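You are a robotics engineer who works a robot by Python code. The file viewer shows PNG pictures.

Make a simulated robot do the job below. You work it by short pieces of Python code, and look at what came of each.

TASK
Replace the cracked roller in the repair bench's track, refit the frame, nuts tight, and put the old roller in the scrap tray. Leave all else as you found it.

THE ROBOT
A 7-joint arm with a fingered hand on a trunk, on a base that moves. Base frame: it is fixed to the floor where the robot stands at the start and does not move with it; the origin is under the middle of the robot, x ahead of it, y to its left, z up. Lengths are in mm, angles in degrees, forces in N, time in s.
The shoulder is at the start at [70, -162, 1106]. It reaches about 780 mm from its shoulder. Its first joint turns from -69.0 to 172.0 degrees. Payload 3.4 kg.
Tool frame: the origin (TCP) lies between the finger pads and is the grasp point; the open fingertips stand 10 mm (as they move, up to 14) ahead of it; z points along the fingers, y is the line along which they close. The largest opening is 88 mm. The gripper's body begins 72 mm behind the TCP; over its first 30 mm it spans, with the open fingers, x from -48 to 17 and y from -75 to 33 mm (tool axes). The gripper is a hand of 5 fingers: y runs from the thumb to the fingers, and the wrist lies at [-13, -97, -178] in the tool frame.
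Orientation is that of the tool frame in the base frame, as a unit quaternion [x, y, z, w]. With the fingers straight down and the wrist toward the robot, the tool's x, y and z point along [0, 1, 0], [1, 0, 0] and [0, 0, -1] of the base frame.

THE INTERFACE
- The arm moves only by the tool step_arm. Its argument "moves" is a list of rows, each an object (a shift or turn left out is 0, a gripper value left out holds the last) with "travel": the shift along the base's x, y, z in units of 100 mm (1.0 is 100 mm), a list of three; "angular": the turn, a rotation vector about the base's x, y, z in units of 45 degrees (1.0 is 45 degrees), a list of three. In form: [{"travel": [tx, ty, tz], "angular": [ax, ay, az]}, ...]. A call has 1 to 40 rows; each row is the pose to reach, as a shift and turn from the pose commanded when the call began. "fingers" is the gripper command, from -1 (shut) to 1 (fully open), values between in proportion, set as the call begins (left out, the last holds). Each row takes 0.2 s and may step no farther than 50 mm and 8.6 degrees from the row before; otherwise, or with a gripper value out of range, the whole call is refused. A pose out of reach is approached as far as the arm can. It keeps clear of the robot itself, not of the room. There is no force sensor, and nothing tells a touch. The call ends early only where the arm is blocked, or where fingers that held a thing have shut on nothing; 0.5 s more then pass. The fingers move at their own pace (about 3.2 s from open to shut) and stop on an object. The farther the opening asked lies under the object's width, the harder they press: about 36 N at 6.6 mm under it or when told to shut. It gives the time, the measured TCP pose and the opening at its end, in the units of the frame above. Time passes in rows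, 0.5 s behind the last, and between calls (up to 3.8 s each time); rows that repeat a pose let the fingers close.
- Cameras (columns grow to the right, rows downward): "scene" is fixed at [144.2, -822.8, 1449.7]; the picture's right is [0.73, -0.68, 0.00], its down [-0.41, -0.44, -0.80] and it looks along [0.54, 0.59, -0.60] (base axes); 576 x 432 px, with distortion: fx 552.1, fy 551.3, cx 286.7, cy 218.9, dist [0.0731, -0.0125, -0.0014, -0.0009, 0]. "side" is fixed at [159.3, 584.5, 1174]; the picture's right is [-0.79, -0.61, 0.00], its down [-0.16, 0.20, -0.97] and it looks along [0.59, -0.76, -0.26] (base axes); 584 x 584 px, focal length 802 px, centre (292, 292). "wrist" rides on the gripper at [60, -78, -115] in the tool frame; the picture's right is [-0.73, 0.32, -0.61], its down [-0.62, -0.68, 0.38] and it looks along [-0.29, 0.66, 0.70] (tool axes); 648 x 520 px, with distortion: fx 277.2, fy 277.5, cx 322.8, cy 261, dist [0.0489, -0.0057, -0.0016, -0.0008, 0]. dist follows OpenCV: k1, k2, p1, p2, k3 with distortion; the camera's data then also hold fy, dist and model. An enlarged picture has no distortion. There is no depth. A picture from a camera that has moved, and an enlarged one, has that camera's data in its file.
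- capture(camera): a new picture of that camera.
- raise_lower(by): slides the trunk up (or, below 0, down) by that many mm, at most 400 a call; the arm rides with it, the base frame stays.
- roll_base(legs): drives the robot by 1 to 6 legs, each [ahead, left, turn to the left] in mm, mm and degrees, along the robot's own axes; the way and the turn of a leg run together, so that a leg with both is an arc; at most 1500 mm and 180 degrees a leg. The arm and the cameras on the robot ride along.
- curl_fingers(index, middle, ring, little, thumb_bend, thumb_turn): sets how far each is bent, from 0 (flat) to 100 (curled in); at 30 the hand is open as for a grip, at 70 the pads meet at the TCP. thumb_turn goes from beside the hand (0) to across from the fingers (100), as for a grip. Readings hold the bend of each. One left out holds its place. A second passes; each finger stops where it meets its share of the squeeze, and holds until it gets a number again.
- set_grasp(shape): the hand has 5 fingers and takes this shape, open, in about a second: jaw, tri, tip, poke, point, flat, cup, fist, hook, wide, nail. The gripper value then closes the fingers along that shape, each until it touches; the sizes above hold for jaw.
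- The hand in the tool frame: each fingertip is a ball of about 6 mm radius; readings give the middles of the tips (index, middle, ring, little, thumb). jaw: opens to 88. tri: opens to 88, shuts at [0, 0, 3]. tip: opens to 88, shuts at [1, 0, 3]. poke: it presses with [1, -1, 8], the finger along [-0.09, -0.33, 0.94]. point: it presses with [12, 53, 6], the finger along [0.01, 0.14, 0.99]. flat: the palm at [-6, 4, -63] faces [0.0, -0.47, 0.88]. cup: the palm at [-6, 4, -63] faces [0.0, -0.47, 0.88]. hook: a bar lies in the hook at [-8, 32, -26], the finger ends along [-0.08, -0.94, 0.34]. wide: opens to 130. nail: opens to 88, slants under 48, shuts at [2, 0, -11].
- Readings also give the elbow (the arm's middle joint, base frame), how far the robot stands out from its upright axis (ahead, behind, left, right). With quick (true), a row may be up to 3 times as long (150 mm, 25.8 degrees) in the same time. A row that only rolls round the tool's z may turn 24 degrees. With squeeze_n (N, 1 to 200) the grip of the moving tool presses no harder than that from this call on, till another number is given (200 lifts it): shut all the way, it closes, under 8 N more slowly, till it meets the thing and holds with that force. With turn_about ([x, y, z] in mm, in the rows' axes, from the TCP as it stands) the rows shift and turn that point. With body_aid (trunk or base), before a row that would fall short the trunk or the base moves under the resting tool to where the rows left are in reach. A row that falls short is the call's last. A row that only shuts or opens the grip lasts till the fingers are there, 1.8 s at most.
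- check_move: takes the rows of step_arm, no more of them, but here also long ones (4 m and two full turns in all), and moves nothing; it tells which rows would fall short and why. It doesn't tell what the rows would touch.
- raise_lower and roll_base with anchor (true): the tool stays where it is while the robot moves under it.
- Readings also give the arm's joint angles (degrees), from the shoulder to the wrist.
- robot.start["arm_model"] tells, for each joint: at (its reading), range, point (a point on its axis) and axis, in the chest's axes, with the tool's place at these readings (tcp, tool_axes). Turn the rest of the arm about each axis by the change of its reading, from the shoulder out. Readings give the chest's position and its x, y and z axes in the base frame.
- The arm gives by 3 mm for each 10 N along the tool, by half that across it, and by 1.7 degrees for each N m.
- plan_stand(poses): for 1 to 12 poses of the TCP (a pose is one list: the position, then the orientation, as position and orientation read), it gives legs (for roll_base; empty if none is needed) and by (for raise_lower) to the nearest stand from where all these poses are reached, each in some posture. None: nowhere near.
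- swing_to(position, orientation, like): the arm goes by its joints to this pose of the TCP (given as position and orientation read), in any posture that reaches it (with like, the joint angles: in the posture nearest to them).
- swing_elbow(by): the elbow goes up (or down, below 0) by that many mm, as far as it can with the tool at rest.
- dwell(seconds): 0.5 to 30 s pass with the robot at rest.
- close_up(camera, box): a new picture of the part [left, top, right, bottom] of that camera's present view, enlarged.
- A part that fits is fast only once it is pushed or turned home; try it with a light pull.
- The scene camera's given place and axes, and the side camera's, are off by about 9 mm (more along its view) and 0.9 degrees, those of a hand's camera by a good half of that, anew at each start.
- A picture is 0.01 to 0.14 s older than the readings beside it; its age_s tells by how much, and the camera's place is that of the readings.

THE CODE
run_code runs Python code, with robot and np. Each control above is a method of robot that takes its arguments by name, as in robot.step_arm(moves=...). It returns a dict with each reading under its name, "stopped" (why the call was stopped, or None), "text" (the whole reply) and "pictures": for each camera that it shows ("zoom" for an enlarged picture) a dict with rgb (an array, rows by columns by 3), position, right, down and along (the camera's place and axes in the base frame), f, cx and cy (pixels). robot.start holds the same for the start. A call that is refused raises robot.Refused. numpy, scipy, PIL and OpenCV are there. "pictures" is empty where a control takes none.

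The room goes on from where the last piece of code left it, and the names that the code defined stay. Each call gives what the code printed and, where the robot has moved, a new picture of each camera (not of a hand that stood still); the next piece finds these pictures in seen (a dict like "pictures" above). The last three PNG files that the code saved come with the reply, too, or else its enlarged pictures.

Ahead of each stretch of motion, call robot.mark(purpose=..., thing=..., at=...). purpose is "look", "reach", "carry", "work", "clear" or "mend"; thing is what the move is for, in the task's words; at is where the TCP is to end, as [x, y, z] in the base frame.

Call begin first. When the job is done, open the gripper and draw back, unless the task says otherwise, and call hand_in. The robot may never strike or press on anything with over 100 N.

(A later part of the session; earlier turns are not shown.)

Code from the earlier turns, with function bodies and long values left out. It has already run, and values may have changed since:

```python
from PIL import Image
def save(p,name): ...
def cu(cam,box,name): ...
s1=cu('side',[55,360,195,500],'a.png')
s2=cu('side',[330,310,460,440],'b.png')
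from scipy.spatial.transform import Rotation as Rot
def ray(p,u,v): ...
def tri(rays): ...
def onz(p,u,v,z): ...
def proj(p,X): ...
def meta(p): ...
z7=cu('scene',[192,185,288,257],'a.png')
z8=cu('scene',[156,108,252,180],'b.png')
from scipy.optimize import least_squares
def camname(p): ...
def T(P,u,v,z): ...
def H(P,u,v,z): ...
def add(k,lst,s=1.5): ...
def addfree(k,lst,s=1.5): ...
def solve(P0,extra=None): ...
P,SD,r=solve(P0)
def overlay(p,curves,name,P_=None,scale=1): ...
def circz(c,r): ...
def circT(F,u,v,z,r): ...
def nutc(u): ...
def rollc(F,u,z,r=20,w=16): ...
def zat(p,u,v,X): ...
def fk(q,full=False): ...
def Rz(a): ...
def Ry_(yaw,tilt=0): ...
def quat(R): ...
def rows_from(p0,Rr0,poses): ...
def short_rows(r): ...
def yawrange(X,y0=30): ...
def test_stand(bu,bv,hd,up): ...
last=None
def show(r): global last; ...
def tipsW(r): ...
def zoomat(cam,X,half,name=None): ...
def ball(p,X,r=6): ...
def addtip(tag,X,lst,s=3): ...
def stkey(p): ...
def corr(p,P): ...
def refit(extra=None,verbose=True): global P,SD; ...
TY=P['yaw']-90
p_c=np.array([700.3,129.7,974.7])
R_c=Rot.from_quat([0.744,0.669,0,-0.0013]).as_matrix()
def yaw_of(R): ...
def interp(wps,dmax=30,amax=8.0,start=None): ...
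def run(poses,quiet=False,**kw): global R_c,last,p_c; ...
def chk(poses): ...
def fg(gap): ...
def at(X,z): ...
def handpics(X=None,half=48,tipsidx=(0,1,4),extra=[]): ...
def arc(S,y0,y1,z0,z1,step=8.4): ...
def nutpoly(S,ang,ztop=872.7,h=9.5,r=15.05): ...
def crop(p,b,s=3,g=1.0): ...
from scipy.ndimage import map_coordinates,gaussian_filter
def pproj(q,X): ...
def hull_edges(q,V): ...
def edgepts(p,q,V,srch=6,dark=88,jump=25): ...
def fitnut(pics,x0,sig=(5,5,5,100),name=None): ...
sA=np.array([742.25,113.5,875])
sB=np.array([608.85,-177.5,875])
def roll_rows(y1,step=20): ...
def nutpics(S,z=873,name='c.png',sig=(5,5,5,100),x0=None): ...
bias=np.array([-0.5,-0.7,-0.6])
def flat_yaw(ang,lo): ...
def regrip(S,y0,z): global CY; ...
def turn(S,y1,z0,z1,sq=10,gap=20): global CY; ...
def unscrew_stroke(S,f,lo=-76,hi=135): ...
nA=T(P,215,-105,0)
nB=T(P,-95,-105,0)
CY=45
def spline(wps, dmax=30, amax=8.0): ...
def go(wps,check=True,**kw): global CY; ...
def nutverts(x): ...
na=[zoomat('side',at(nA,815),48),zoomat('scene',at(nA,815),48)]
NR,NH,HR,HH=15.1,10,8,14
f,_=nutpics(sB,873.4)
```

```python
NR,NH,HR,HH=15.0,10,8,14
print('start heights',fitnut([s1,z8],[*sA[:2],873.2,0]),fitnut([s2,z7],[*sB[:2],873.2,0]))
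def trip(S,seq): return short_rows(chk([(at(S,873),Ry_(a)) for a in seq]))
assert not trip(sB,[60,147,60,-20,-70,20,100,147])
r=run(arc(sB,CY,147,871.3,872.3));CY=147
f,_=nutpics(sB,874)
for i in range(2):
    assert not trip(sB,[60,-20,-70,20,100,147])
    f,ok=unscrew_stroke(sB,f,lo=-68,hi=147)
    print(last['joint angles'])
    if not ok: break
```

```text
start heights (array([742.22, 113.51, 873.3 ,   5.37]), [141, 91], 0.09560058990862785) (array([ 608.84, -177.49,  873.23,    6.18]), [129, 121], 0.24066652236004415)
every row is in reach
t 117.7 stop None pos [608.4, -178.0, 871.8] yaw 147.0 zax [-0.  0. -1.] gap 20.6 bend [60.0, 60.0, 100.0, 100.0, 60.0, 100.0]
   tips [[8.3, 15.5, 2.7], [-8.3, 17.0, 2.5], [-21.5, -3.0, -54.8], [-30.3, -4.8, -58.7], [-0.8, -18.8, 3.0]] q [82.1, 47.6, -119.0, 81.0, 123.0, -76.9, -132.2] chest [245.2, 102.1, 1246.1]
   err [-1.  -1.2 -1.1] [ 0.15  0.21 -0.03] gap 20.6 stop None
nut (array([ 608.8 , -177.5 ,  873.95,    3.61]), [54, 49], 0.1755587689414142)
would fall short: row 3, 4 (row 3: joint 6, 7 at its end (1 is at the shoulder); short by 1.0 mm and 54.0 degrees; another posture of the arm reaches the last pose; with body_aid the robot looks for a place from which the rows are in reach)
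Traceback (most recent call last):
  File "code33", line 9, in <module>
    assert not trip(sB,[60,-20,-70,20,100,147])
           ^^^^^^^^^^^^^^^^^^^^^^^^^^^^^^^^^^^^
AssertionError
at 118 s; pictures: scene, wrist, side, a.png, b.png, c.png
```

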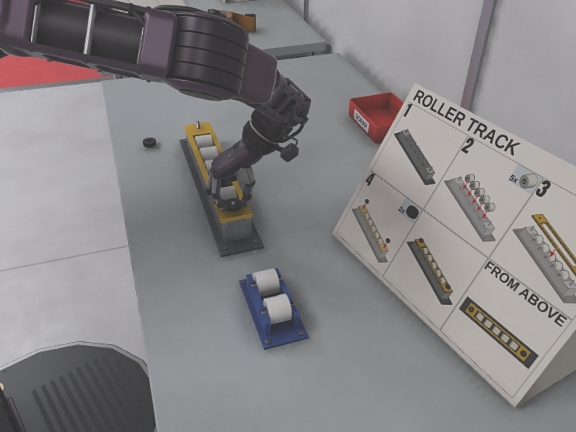

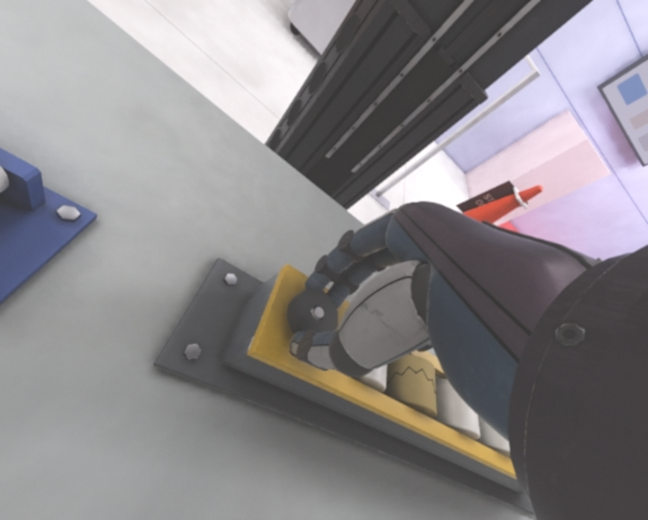

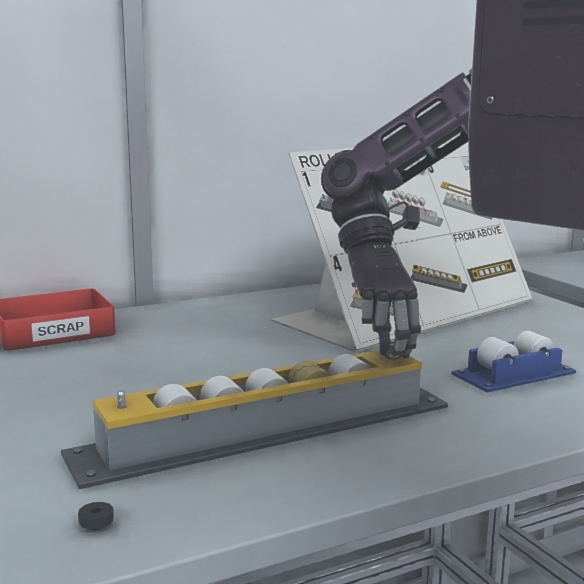

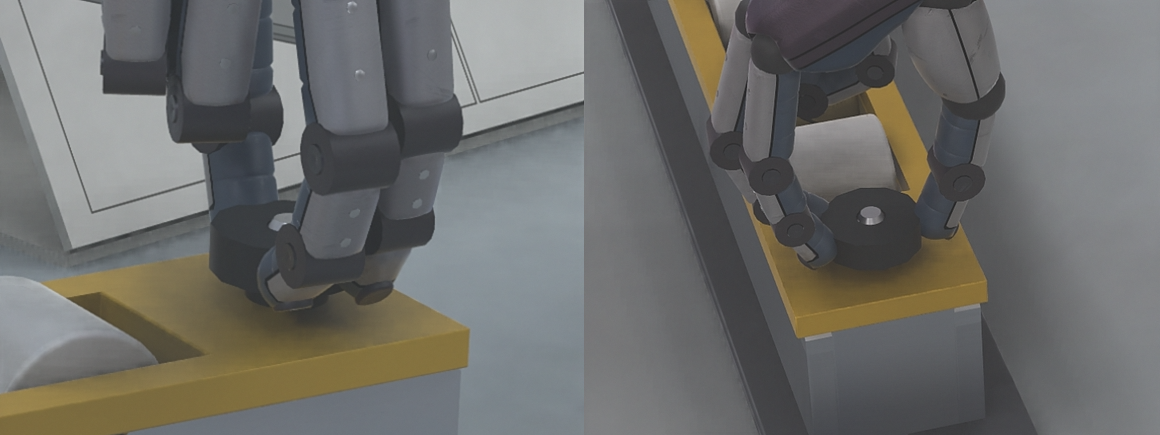

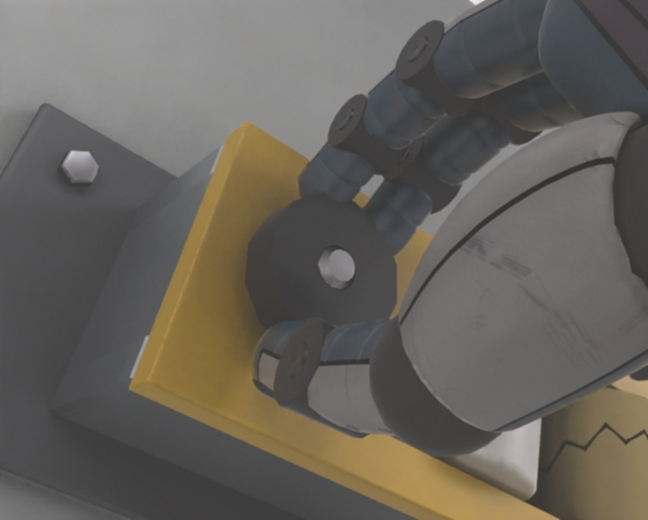

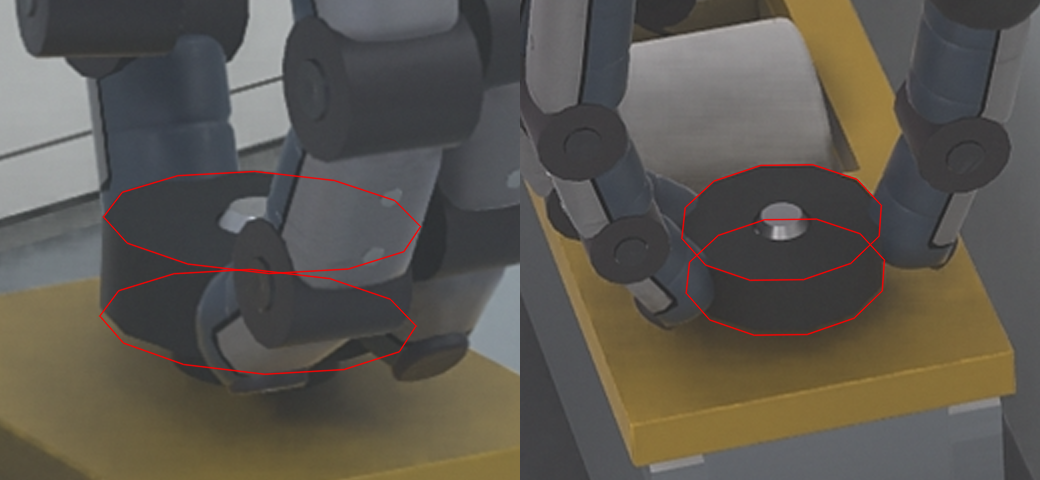

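```python
def rows_from(p0,Rr0,poses):
    out=[];prev=np.zeros(3)
    for p,R in poses:
        v=np.degrees(Rot.from_matrix(R@Rr0.T).as_rotvec());n=np.linalg.norm(v)
        if n>1e-6:
            alt=v*(n-360)/n
            if np.linalg.norm(alt-prev)<np.linalg.norm(v-prev): v=alt
        prev=v;out.append(dict(travel=((np.array(p)-p0)/100).tolist(),angular=(v/45).tolist()))
    return out
for i in range(3):
    assert not trip(sB,[60,-20,-70,20,100,147])
    f,ok=unscrew_stroke(sB,f,lo=-68,hi=147)
    print(last['joint angles'])
    if not ok: break
```

```text
every row is in reach
   err [-2.1 -2.  -0.6] [-0.02  0.11 -0.1 ] gap 41.9 stop None
   err [-1.   0.1 -1. ] [ 0.2   0.11 -0.13] gap 23.5 stop None
   tips [[8.4, 17.5, 3.0], [-8.2, 16.0, 3.3], [1.8, -18.6, 1.8]] t 129.6
nut (array([ 609.38, -178.41,  875.27,    6.46]), [63, 51], 0.38595821919983564)
stroke 215 rise 1.31 expected 0.75
[82.5, 47.7, -119.3, 81.4, 123.2, -76.6, -132.0]
at 130 s; pictures: scene, wrist, side, a.png, b.png, c.png
```

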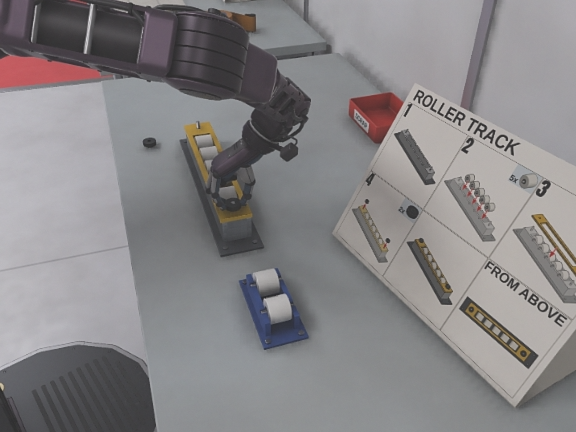

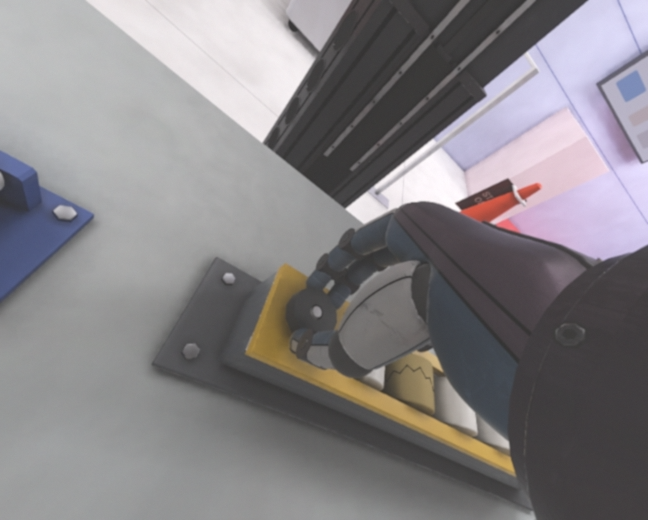

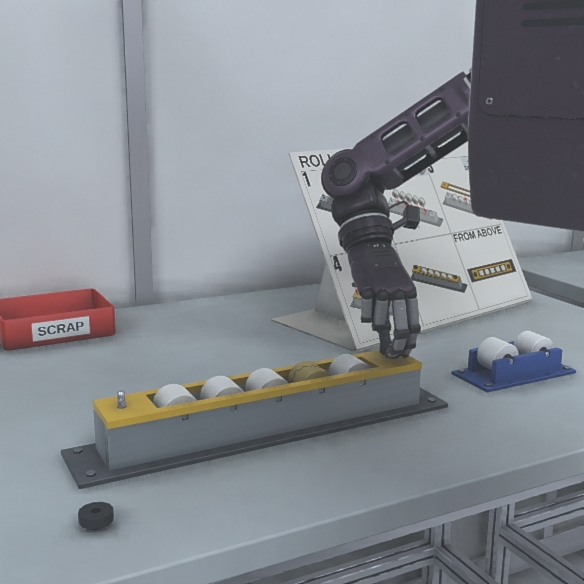

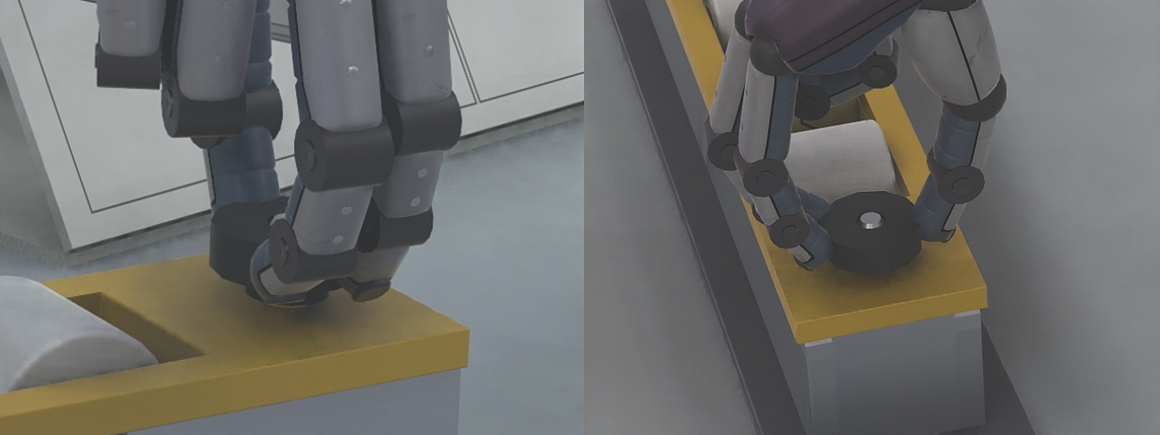

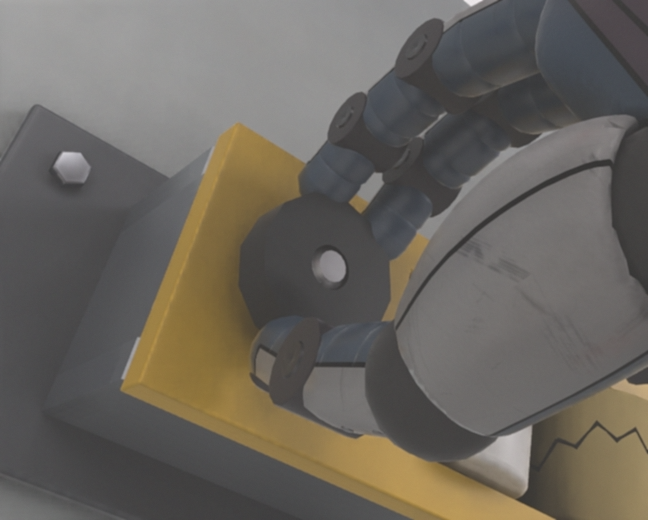

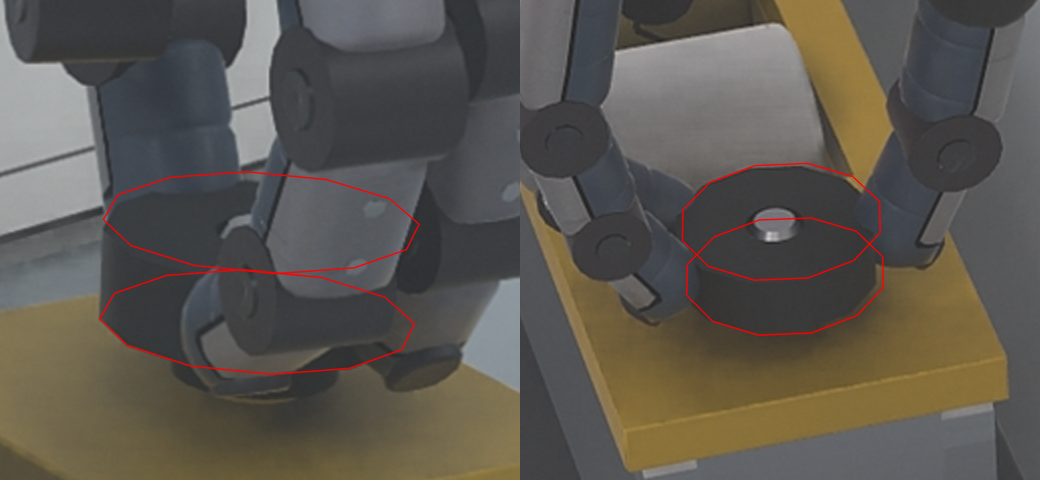

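```python
SIG=(.04,.04,3,100)
def unscrew_stroke(S,f,lo=-76,hi=135):
    y0=max(lo,flat_yaw(f[3],lo-9));z0=f[2]-2.0;rise=(hi-y0)/360*1.25
    regrip(S,y0,z0);r=turn(S,hi,z0,z0+rise+1.3)
    g,_=nutpics(S,f[2]+rise,sig=SIG);print('stroke',round(hi-y0),'rise',round(g[2]-f[2],2),'expected',round(rise,2))
    return g,(abs(g[2]-f[2]-rise)<.3 and r['finger_gap']>18)
f,_=nutpics(sB,874.7,sig=SIG)
if abs(f[2]-874.7)<.25:
  for i in range(5):
    assert not trip(sB,[60,-20,-70,20,100,147])
    f,ok=unscrew_stroke(sB,f,lo=-68,hi=147)
    if not ok: break
```

```text
nut (array([ 608.85, -177.5 ,  874.66,    6.53]), [61, 49], 0.19936801786818137)
every row is in reach
   err [-0.8  0.4 -0.1] [ 0.02 -0.11  0.01] gap 42.2 stop None
   err [-0.1 -2.3 -1.6] [ 0.21 -0.15 -0.03] gap 21.9 stop None
   tips [[8.4, 17.2, 3.3], [-6.9, 18.0, 3.4], [0.3, -16.6, 2.0]] t 142.1
nut (array([ 608.85, -177.5 ,  875.36,    9.85]), [82, 52], 0.17002094712415783)
stroke 215 rise 0.7 expected 0.75
every row is in reach
   err [ 0.6 -1.4 -0.3] [-0.09 -0.14 -0.36] gap 41.9 stop None
   err [-0.2  0.1  1. ] [ 0.26  0.01 -0.44] gap 21.3 stop None
   tips [[7.4, 17.0, 2.7], [-6.7, 16.3, 3.6], [-2.0, -17.5, 2.4]] t 153.9
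nut (array([ 608.85, -177.5 ,  876.12,    4.65]), [60, 59], 0.30897010456396856)
stroke 212 rise 0.76 expected 0.74
every row is in reach
   err [-0.8  0.6  2.1] [-0.09 -0.13 -0.1 ] gap 41.9 stop None
   err [ 0.1 -2.6 -1.2] [ 0.37 -0.19 -0.28] gap 23.6 stop None
   tips [[8.6, 15.6, 2.8], [-7.1, 18.0, 3.4], [0.4, -16.5, 1.9]] t 165.9
nut (array([ 608.85, -177.5 ,  876.87,    0.36]), [71, 73], 0.3582396998348685)
stroke 215 rise 0.75 expected 0.75
every row is in reach
   err [-0.2  1.   0.1] [ 0.02 -0.11 -0.1 ] gap 42.3 stop None
   err [ 0.2 -3.1 -0.9] [-0.05 -0.16  0.23] gap 22.5 stop None
   tips [[8.0, 15.6, 3.6], [-8.7, 16.4, 3.1], [1.1, -18.1, 1.6]] t 178.0
nut (array([ 608.84, -177.5 ,  877.6 ,    2.77]), [93, 78], 0.38206670105358853)
stroke 215 rise 0.73 expected 0.75
every row is in reach
   err [ 0.   0.4 -0. ] [ 0.04 -0.22 -0.1 ] gap 41.8 stop None
   err [-0.6  0.4 -0.6] [ 0.31 -0.09 -0.03] gap 22.5 stop None
   tips [[6.9, 16.9, 4.4], [-8.1, 17.0, 2.4], [0.9, -17.9, 1.7]] t 190.2
nut (array([ 608.85, -177.5 ,  879.56,    3.1 ]), [88, 87], 1.1340882584652832)
stroke 215 rise 1.96 expected 0.75
at 190 s; pictures: scene, wrist, side, a.png, b.png, c.png
```

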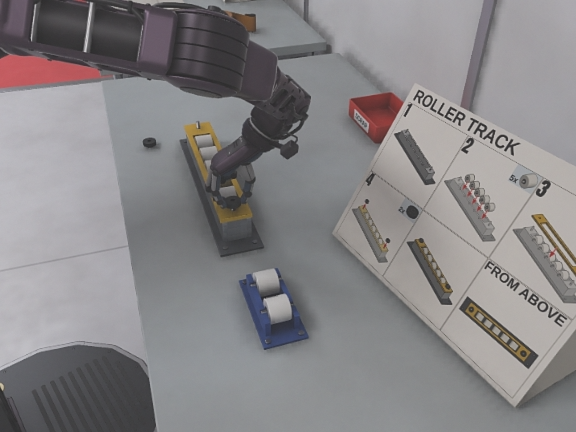

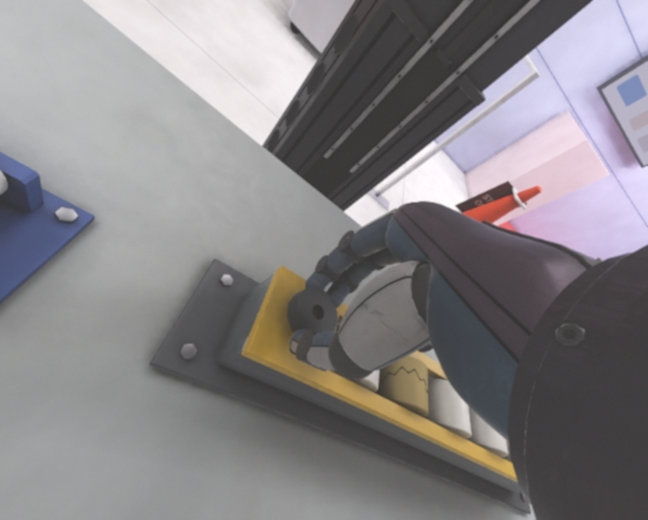

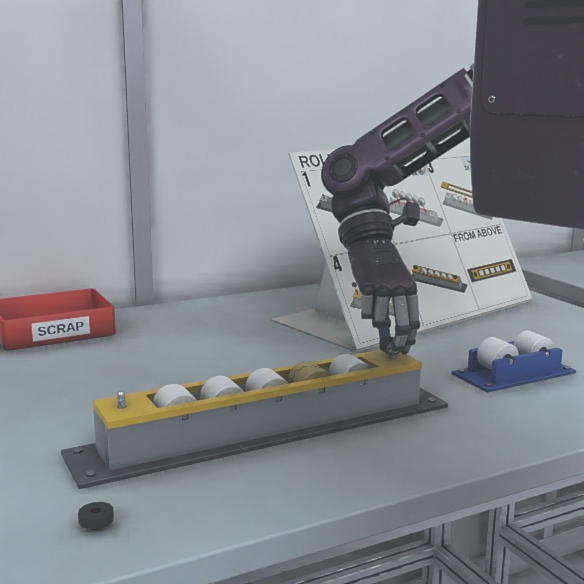

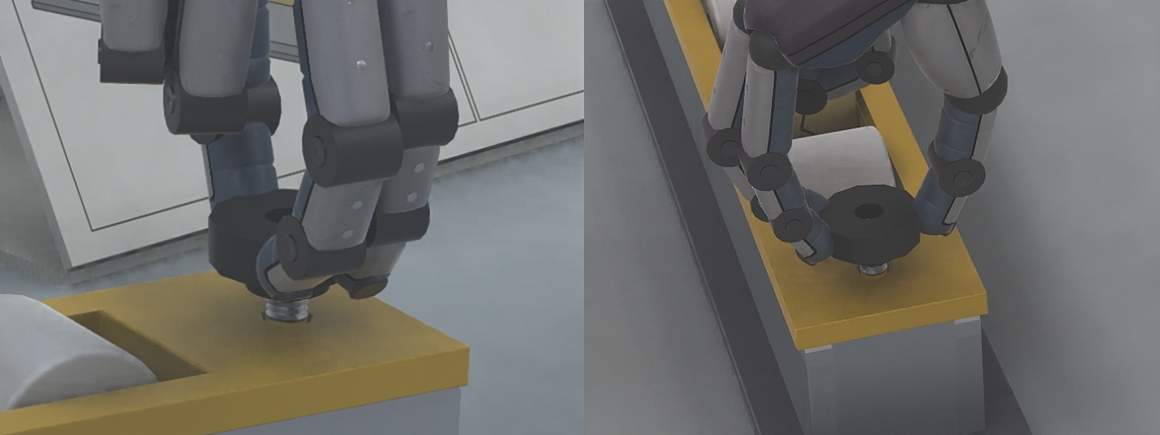

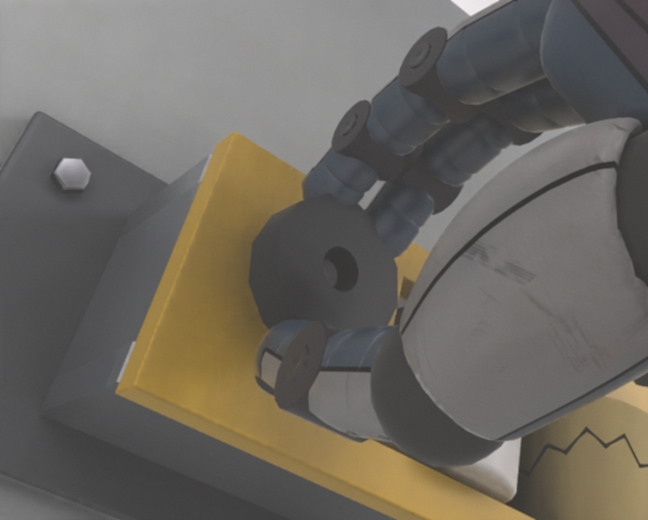

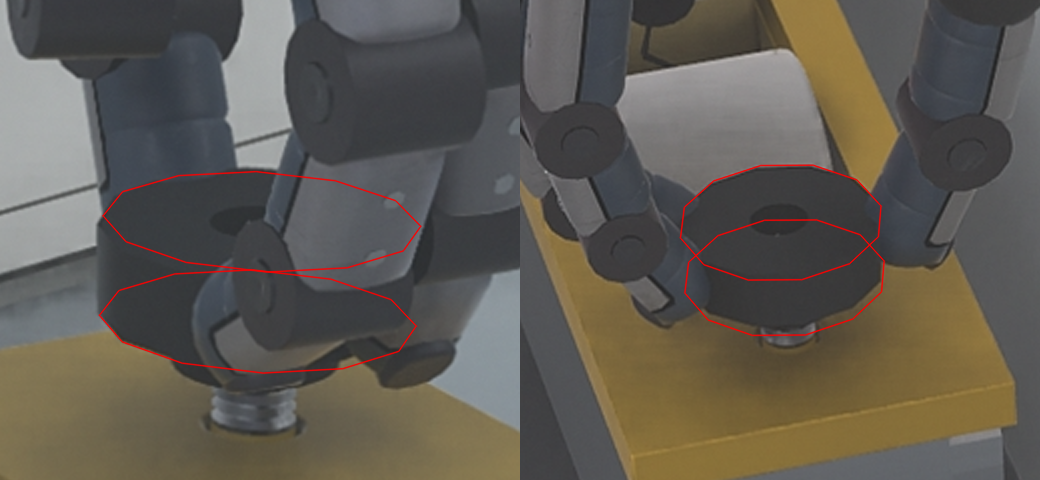

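```python
nB=T(P,-95,-107,0)
robot.mark(purpose='carry',thing='second nut',at=at(nB,813).tolist())
r=go([(at(sB,889),143,4),(at(sB,900),134,7),(at(nB*.8+sB*.2,888),85),(at(nB,835),55,20),(at(nB,818),50,7)])
f,_=nutpics(nB,820.3,sig=(5,5,5,100,5,5),x0=[nB[0],nB[1],820.3,0,0,0]);print(nB)
```

```text
every row is in reach
t 195.0 stop None pos [538.7, -73.2, 818.0] yaw 50.2 zax [ 0.  0. -1.] gap 23.5 bend [60.0, 61.0, 100.0, 100.0, 58.0, 100.0]
   tips [[6.8, 17.1, 4.0], [-8.5, 17.1, 3.0], [-20.4, -4.3, -55.0], [-30.4, -4.7, -59.0], [0.9, -17.9, 1.7]] q [45.5, 66.2, -98.8, 122.6, 24.6, -26.8, 28.3] chest [243.4, 103.4, 1247.3]
   err [-0.6  0.  -0.6] [ 0.18 -0.19  0.23] gap 23.5 stop None
nut (array([539.38, -72.28, 820.81,  28.29,   1.05,   3.33]), [107, 51], 0.28292404671803945)
[538.82 -73.93   0.  ]
at 195 s; pictures: scene, wrist, side, a.png, b.png, c.png
```

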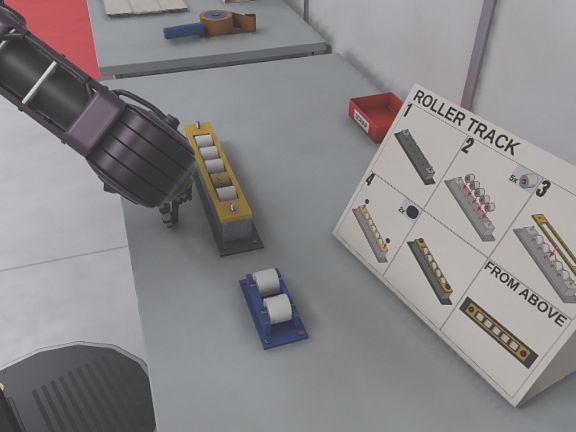

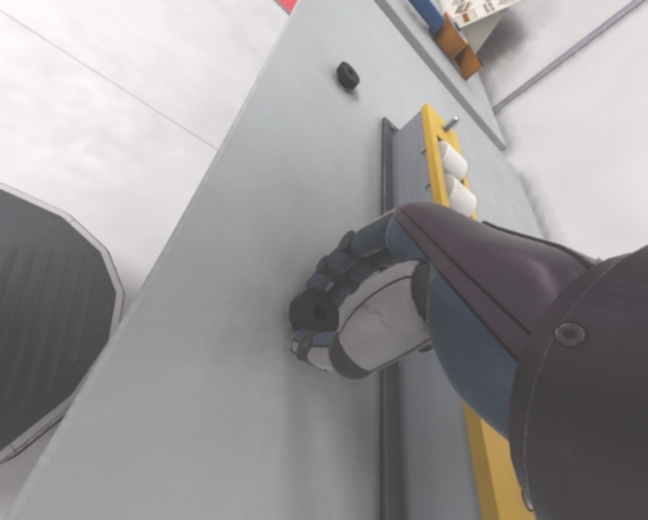

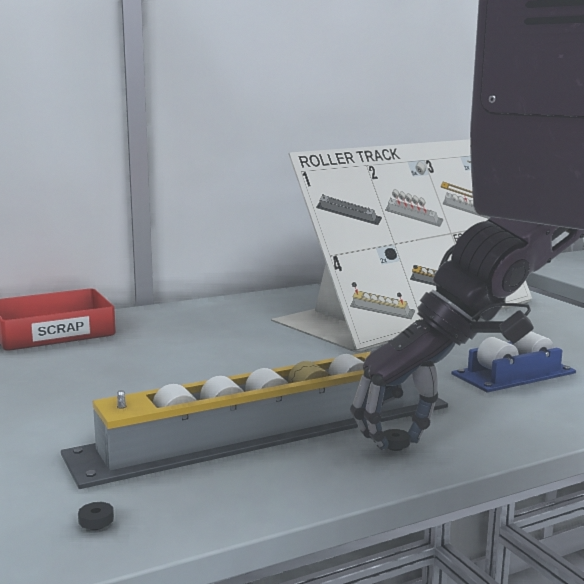

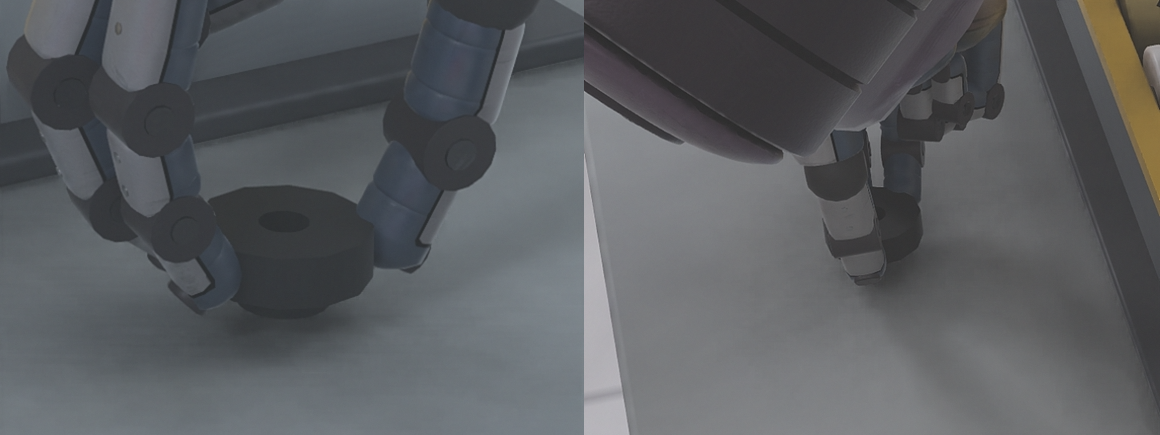

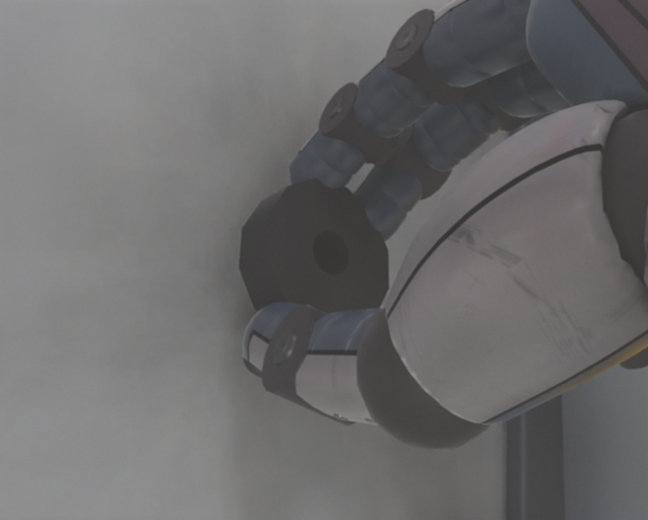

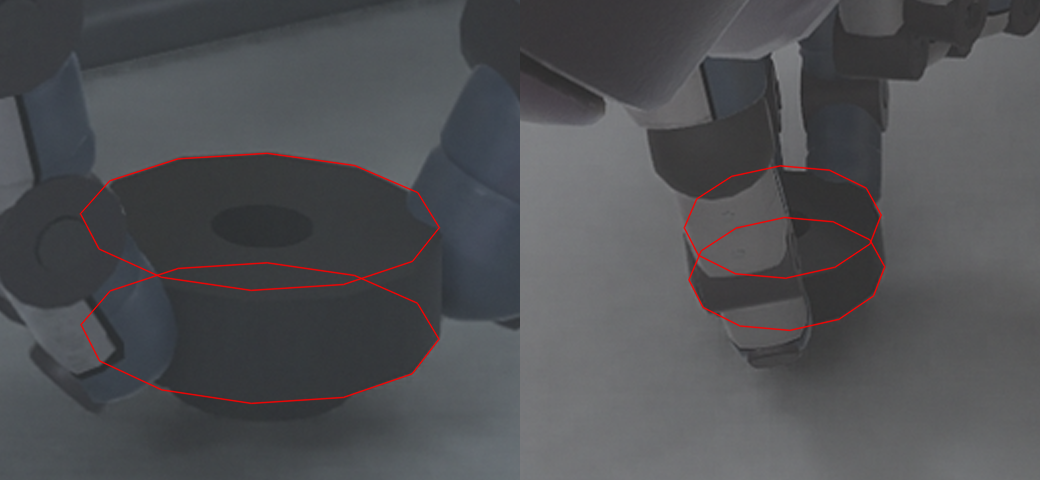

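```python
r=run(interp([(at(nB,812.4)-bias,Ry_(50),3)]),quiet=True)
robot.mark(purpose='clear',thing='second nut',at=at(nB,812.4).tolist())
r=run([(p_c,R_c)],quiet=True,fingers=fg(42))
C=(sA+sB)/2;TY=np.degrees(np.arctan2(*(sA-sB)[1::-1]))-90;print(C,TY)
P['cx'],P['cy'],P['yaw']=C[0],C[1],TY+90
robot.mark(purpose='reach',thing='frame',at=at(C,858.6).tolist())
r=go([(at(nB,835),46,12),(T(P,-70,-90,890),20),(T(P,-5,-8,900),TY+4),(at(C,880),TY,15),(at(C,858.6),TY,8)],fingers=fg(74))
pg=handpics()
nb=[zoomat('side',at(nB,815),48),zoomat('scene',at(nB,815),48)];print(fitnut(nb,[539,-72.5,815,0]))
```

```text
err [-1.6  0.2  0.5] [ 0.22 -0.08  0.23] gap 23.5 stop None
   err [0.6 0.4 0. ] [ 0.18 -0.19  0.23] gap 42.9 stop None
[675.55 -32.   875.  ] -24.627632451597748
every row is in reach
t 201.3 stop None pos [676.8, -31.1, 859.7] yaw -24.4 zax [ 0.    0.01 -1.  ] gap 72.3 bend [37.0, 36.0, 95.0, 96.0, 37.0, 98.0]
   tips [[6.7, 43.5, 3.7], [-8.3, 43.1, 2.7], [-21.1, -6.3, -46.2], [-30.4, -6.8, -51.8], [0.2, -44.2, 2.5]] q [82.7, 27.3, -128.2, 114.6, 29.4, -77.2, 130.1] chest [244.5, 103.8, 1246.6]
   err [0.8 0.2 0.5] [ 0.32 -0.07  0.23] gap 72.3 stop None
(array([540.21, -72.89, 814.96,  28.95]), [173, 104], 0.1274184065457007)
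at 201 s; pictures: scene, wrist, side, a.png, b.png, c.png
```

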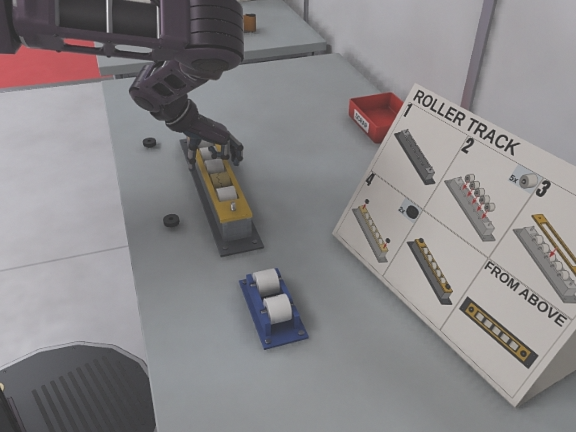

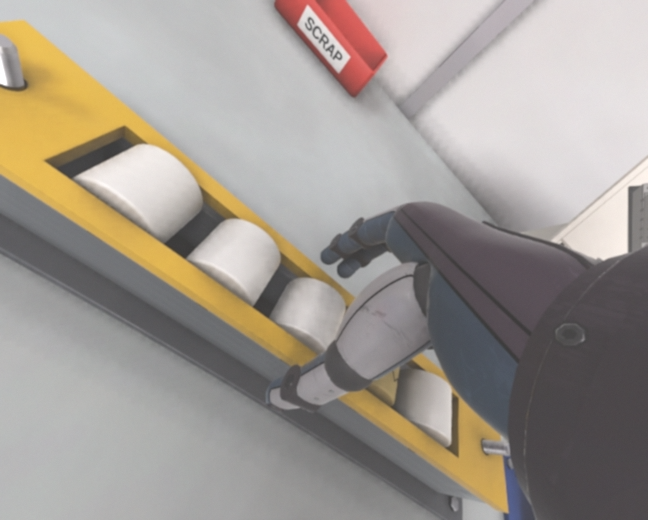

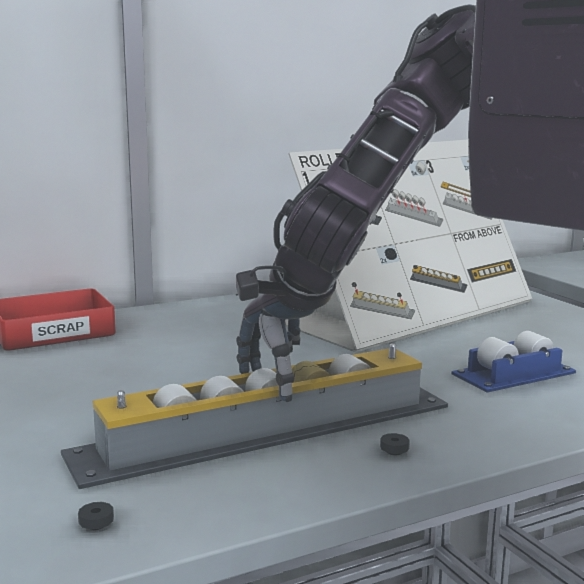

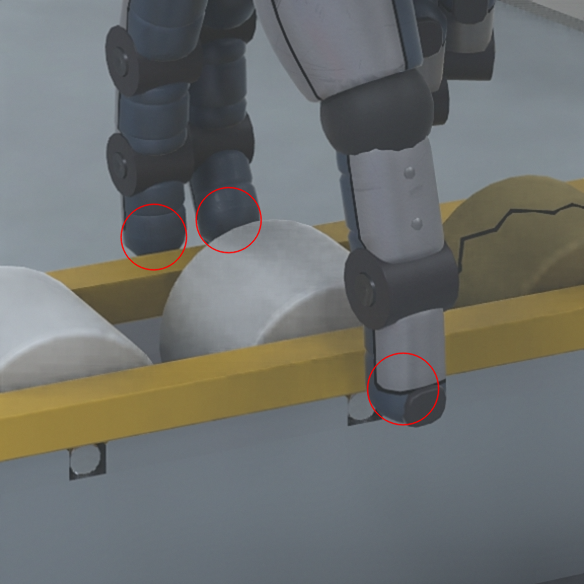

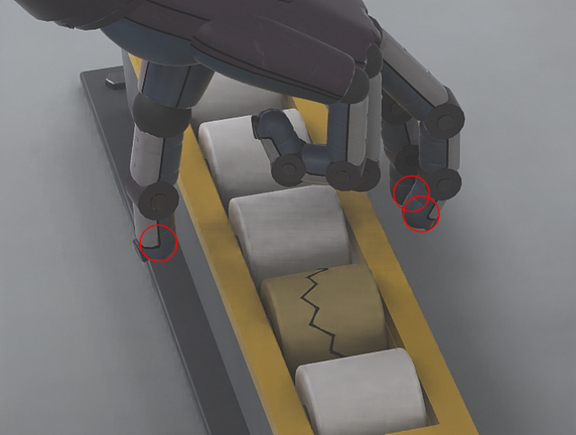

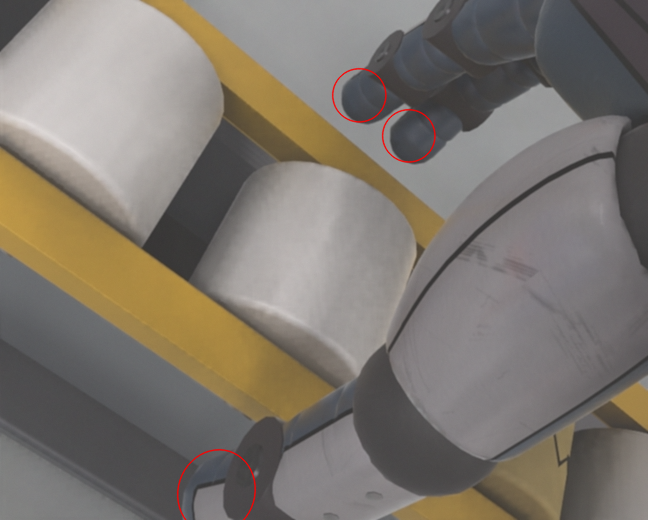

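```python
FD=[182,28.5,8]
def Rtrack(): 
    a=np.radians(P['yaw']);return np.array([[np.cos(a),np.sin(a),0],[-np.sin(a),np.cos(a),0],[0,0,1]]).T  # u, -v, z
def frameR(x): return Rtrack()@Rot.from_euler('ZYX',x[3:6],degrees=True).as_matrix()
def frameverts(x):
    d=FD if len(x)==6 else x[6:9]
    V=np.array([[a*d[0],b*d[1],-c*d[2]] for c in (0,1) for a,b in ((1,1),(1,-1),(-1,-1),(-1,1))],float)
    return V@frameR(x).T+x[:3]
def edgegen(g,q,V,srch,cond):
    hv,_=hull_edges(q,V);c=hv.mean(0);out=[];ts=np.arange(-srch-3,srch+3.01,.25);h,w=g.shape
    for a,b in zip(hv,np.roll(hv,-1,0)):
        L=np.linalg.norm(b-a)
        if L<1: continue
        n=np.array([b[1]-a[1],a[0]-b[0]])/L
        if n@((a+b)/2-c)<0:n=-n
        for s in np.arange(.5,L,3.):
            m=a+(b-a)*s/L
            if not(5<m[0]<w-5 and 5<m[1]<h-5): continue
            pp=m+np.outer(ts,n);v=map_coordinates(g,[pp[:,1],pp[:,0]],order=1,mode='nearest')
            d=v[4:]-v[:-4];i=np.argmax(d[10:-10])+12;lo,hi=v[i-10],v[i+10]
            if cond(lo,hi):
                seg=v[i-10:i+11];k=np.argmax(seg>(lo+hi)/2);fr=((lo+hi)/2-seg[k-1])/(seg[k]-seg[k-1]+1e-9)
                out.append(m+n*(ts[i-10+k-1]+.25*fr))
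    return np.array(out).reshape(-1,2)
def fitgen(pics,gs,verts,x0,sig,cond,srchs=(25,10,4)):
    qs=[corr(p,P) for p in pics];x0=np.array(x0,float);x=x0.copy();sig=np.array(sig,float)
    for it,srch in enumerate(srchs):
        E=[edgegen(g,q,verts(x),srch,cond) for g,q in zip(gs,qs)]
        def res(x):
            V=verts(x);r=[]
            for q,e in zip(qs,E):
                eq=hull_edges(q,V)[1];r.append((e@eq[:,:2].T+eq[:,2]).max(1))
            return np.concatenate(r+[(x-x0)/sig])
        s=least_squares(res,x,loss='cauchy' if it else 'soft_l1',f_scale=.8);x=s.x
    return x,[len(e) for e in E],float(np.median(np.abs(s.fun)))
def yellow(p):
    a=np.array(p['rgb']).astype(float);return -gaussian_filter((a[...,0]+a[...,1])/2-a[...,2],.7)
def uvz(X):
    d=Rtrack().T@(np.array(X[:3])-[P['cx'],P['cy'],0]);return np.array([d[0],-d[1],d[2]])
def framepics(x0,dims=False):
    x0=np.array(x0,float);R=frameR(x0)
    pics=[zoomat(c,x0[:3]+R@[s*150,0,-8],h) for c,h in (('side',60),('scene',48)) for s in (1,-1)]
    x,n,e=fitgen(pics,[yellow(p) for p in pics],frameverts,list(x0)+(FD if dims else []),[10]*(9 if dims else 6),lambda lo,hi:lo<-40 and hi>-22)
    V=frameverts(x);R=frameR(x);cs=[V[[0,1,2,3,0]],V[[4,5,6,7,4]]]+[x[:3]+(circz([s*160,0,0],4.8))@R.T for s in (1,-1)]
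    ims=[overlay(p,cs,None) for p in pics]
    Image.fromarray(np.hstack(ims[:2])).save('a.png');Image.fromarray(np.hstack(ims[2:])).save('b.png')
    print('frame',x,n,round(e,2),'uvz',uvz(x),'holes(bottom)',[uvz(x[:3]+R@[s*160,0,-8]) for s in (1,-1)])
    return x,pics
xf,fp0=framepics([C[0],C[1],859.1,0,0,0],dims=True)
r=run([(p_c,R_c)],fingers=fg(46),squeeze_n=14)
```

```text
frame [675.36 -32.04 859.12   0.04  -0.03  -0.16 182.13  28.84   7.56] [308, 290, 51, 253] 0.16 uvz [ -0.11  -0.15 859.12] holes(bottom) [array([159.89,  -0.24, 851.21]), array([-160.11,   -0.02,  851.03])]
t 202.5 stop None pos [676.8, -31.3, 859.2] yaw -24.5 zax [ 0.    0.01 -1.  ] gap 52.6 bend [46.0, 46.0, 98.0, 99.0, 46.0, 99.0]
   tips [[7.2, 32.0, 3.1], [-8.3, 33.4, 3.4], [-20.7, -6.2, -50.6], [-30.1, -6.7, -54.7], [0.1, -32.7, 2.8]] q [82.6, 27.3, -128.2, 114.5, 29.4, -77.1, 130.1] chest [244.7, 103.8, 1246.6]
   err [0.8 0.  0. ] [ 0.41 -0.01  0.13] gap 52.6 stop None
at 202 s; pictures: scene, wrist, side, a.png, b.png
```

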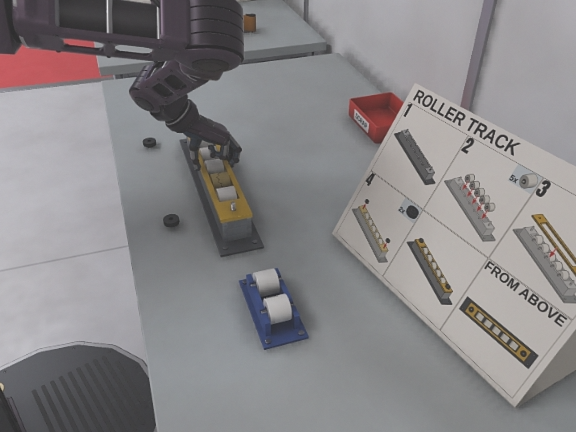

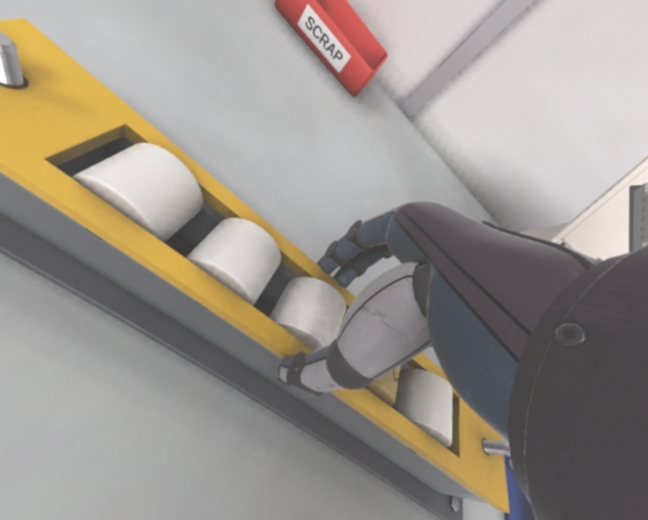

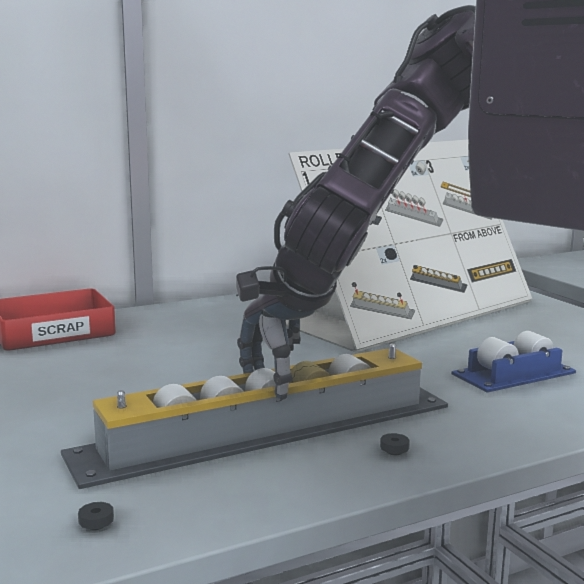

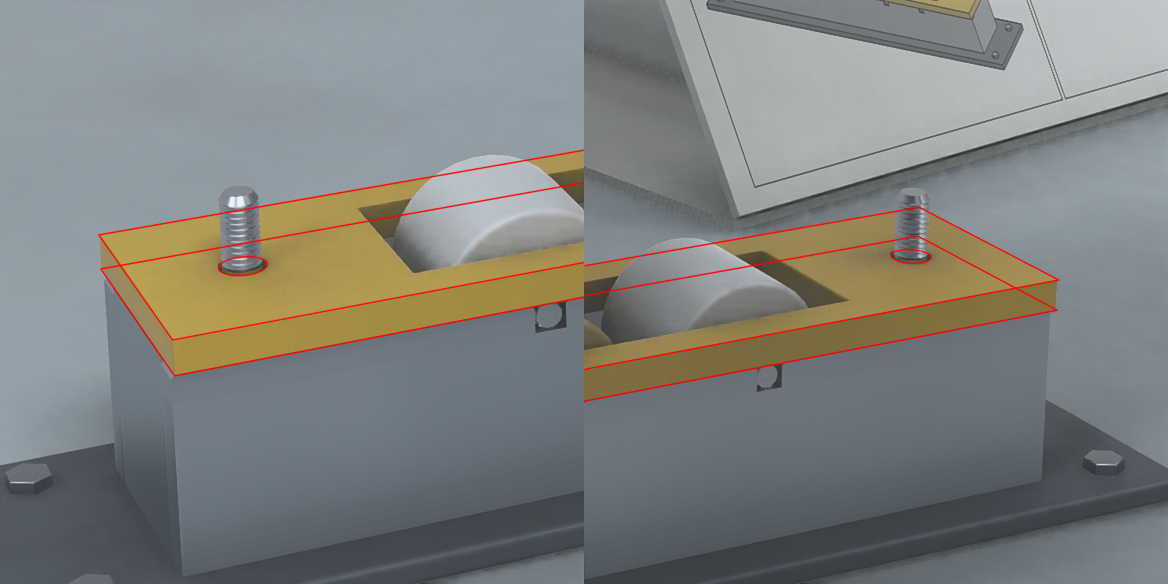

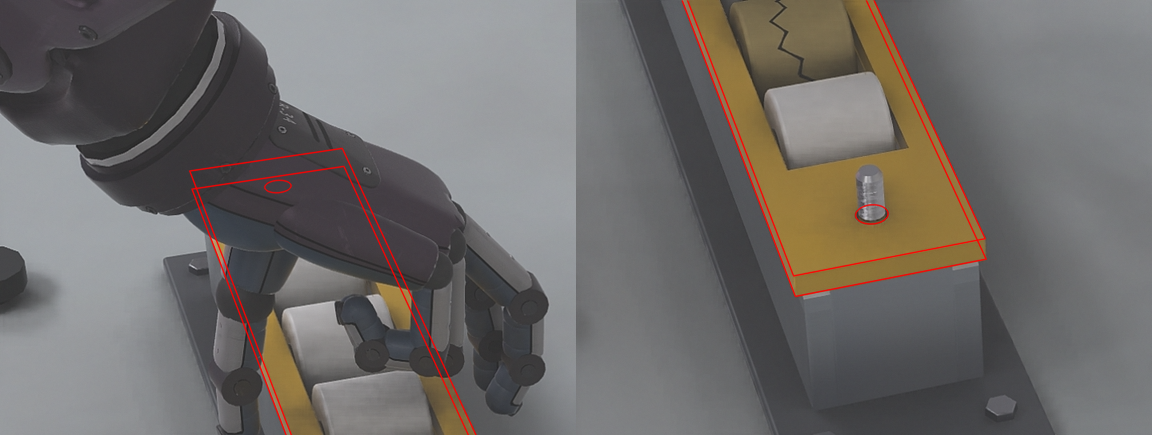

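```python
FD=[182.1,28.8,7.6];xf_seat=xf[:6].copy()
robot.mark(purpose='carry',thing='frame',at=T(P,60,-106.5,822.5).tolist())
r=go([(at(C,868),TY,3),(at(C,893),TY,6)])
xf,_=framepics([C[0],C[1],859.1+34.4,0,0,0])
```

```text
every row is in reach
t 204.6 stop None pos [675.2, -30.7, 892.6] yaw -24.5 zax [ 0.    0.01 -1.  ] gap 52.2 bend [46.0, 46.0, 100.0, 100.0, 47.0, 99.0]
   tips [[8.5, 32.1, 2.0], [-7.2, 31.8, 3.0], [-20.9, -4.4, -54.8], [-31.2, -3.9, -58.2], [0.1, -32.7, 2.8]] q [86.6, 29.3, -125.8, 119.5, 33.1, -79.9, 128.2] chest [244.8, 103.7, 1246.6]
   err [-0.8  0.6 -1. ] [ 0.41 -0.01  0.13] gap 52.2 stop None
frame [674.61 -31.44 893.18   0.49  -1.29  -0.43] [352, 330, 36, 257] 0.13 uvz [  0.11  -1.09 893.18] holes(bottom) [array([160.25,  -2.41, 888.78]), array([-159.66,    0.35,  881.58])]
at 205 s; pictures: scene, wrist, side, a.png, b.png
```

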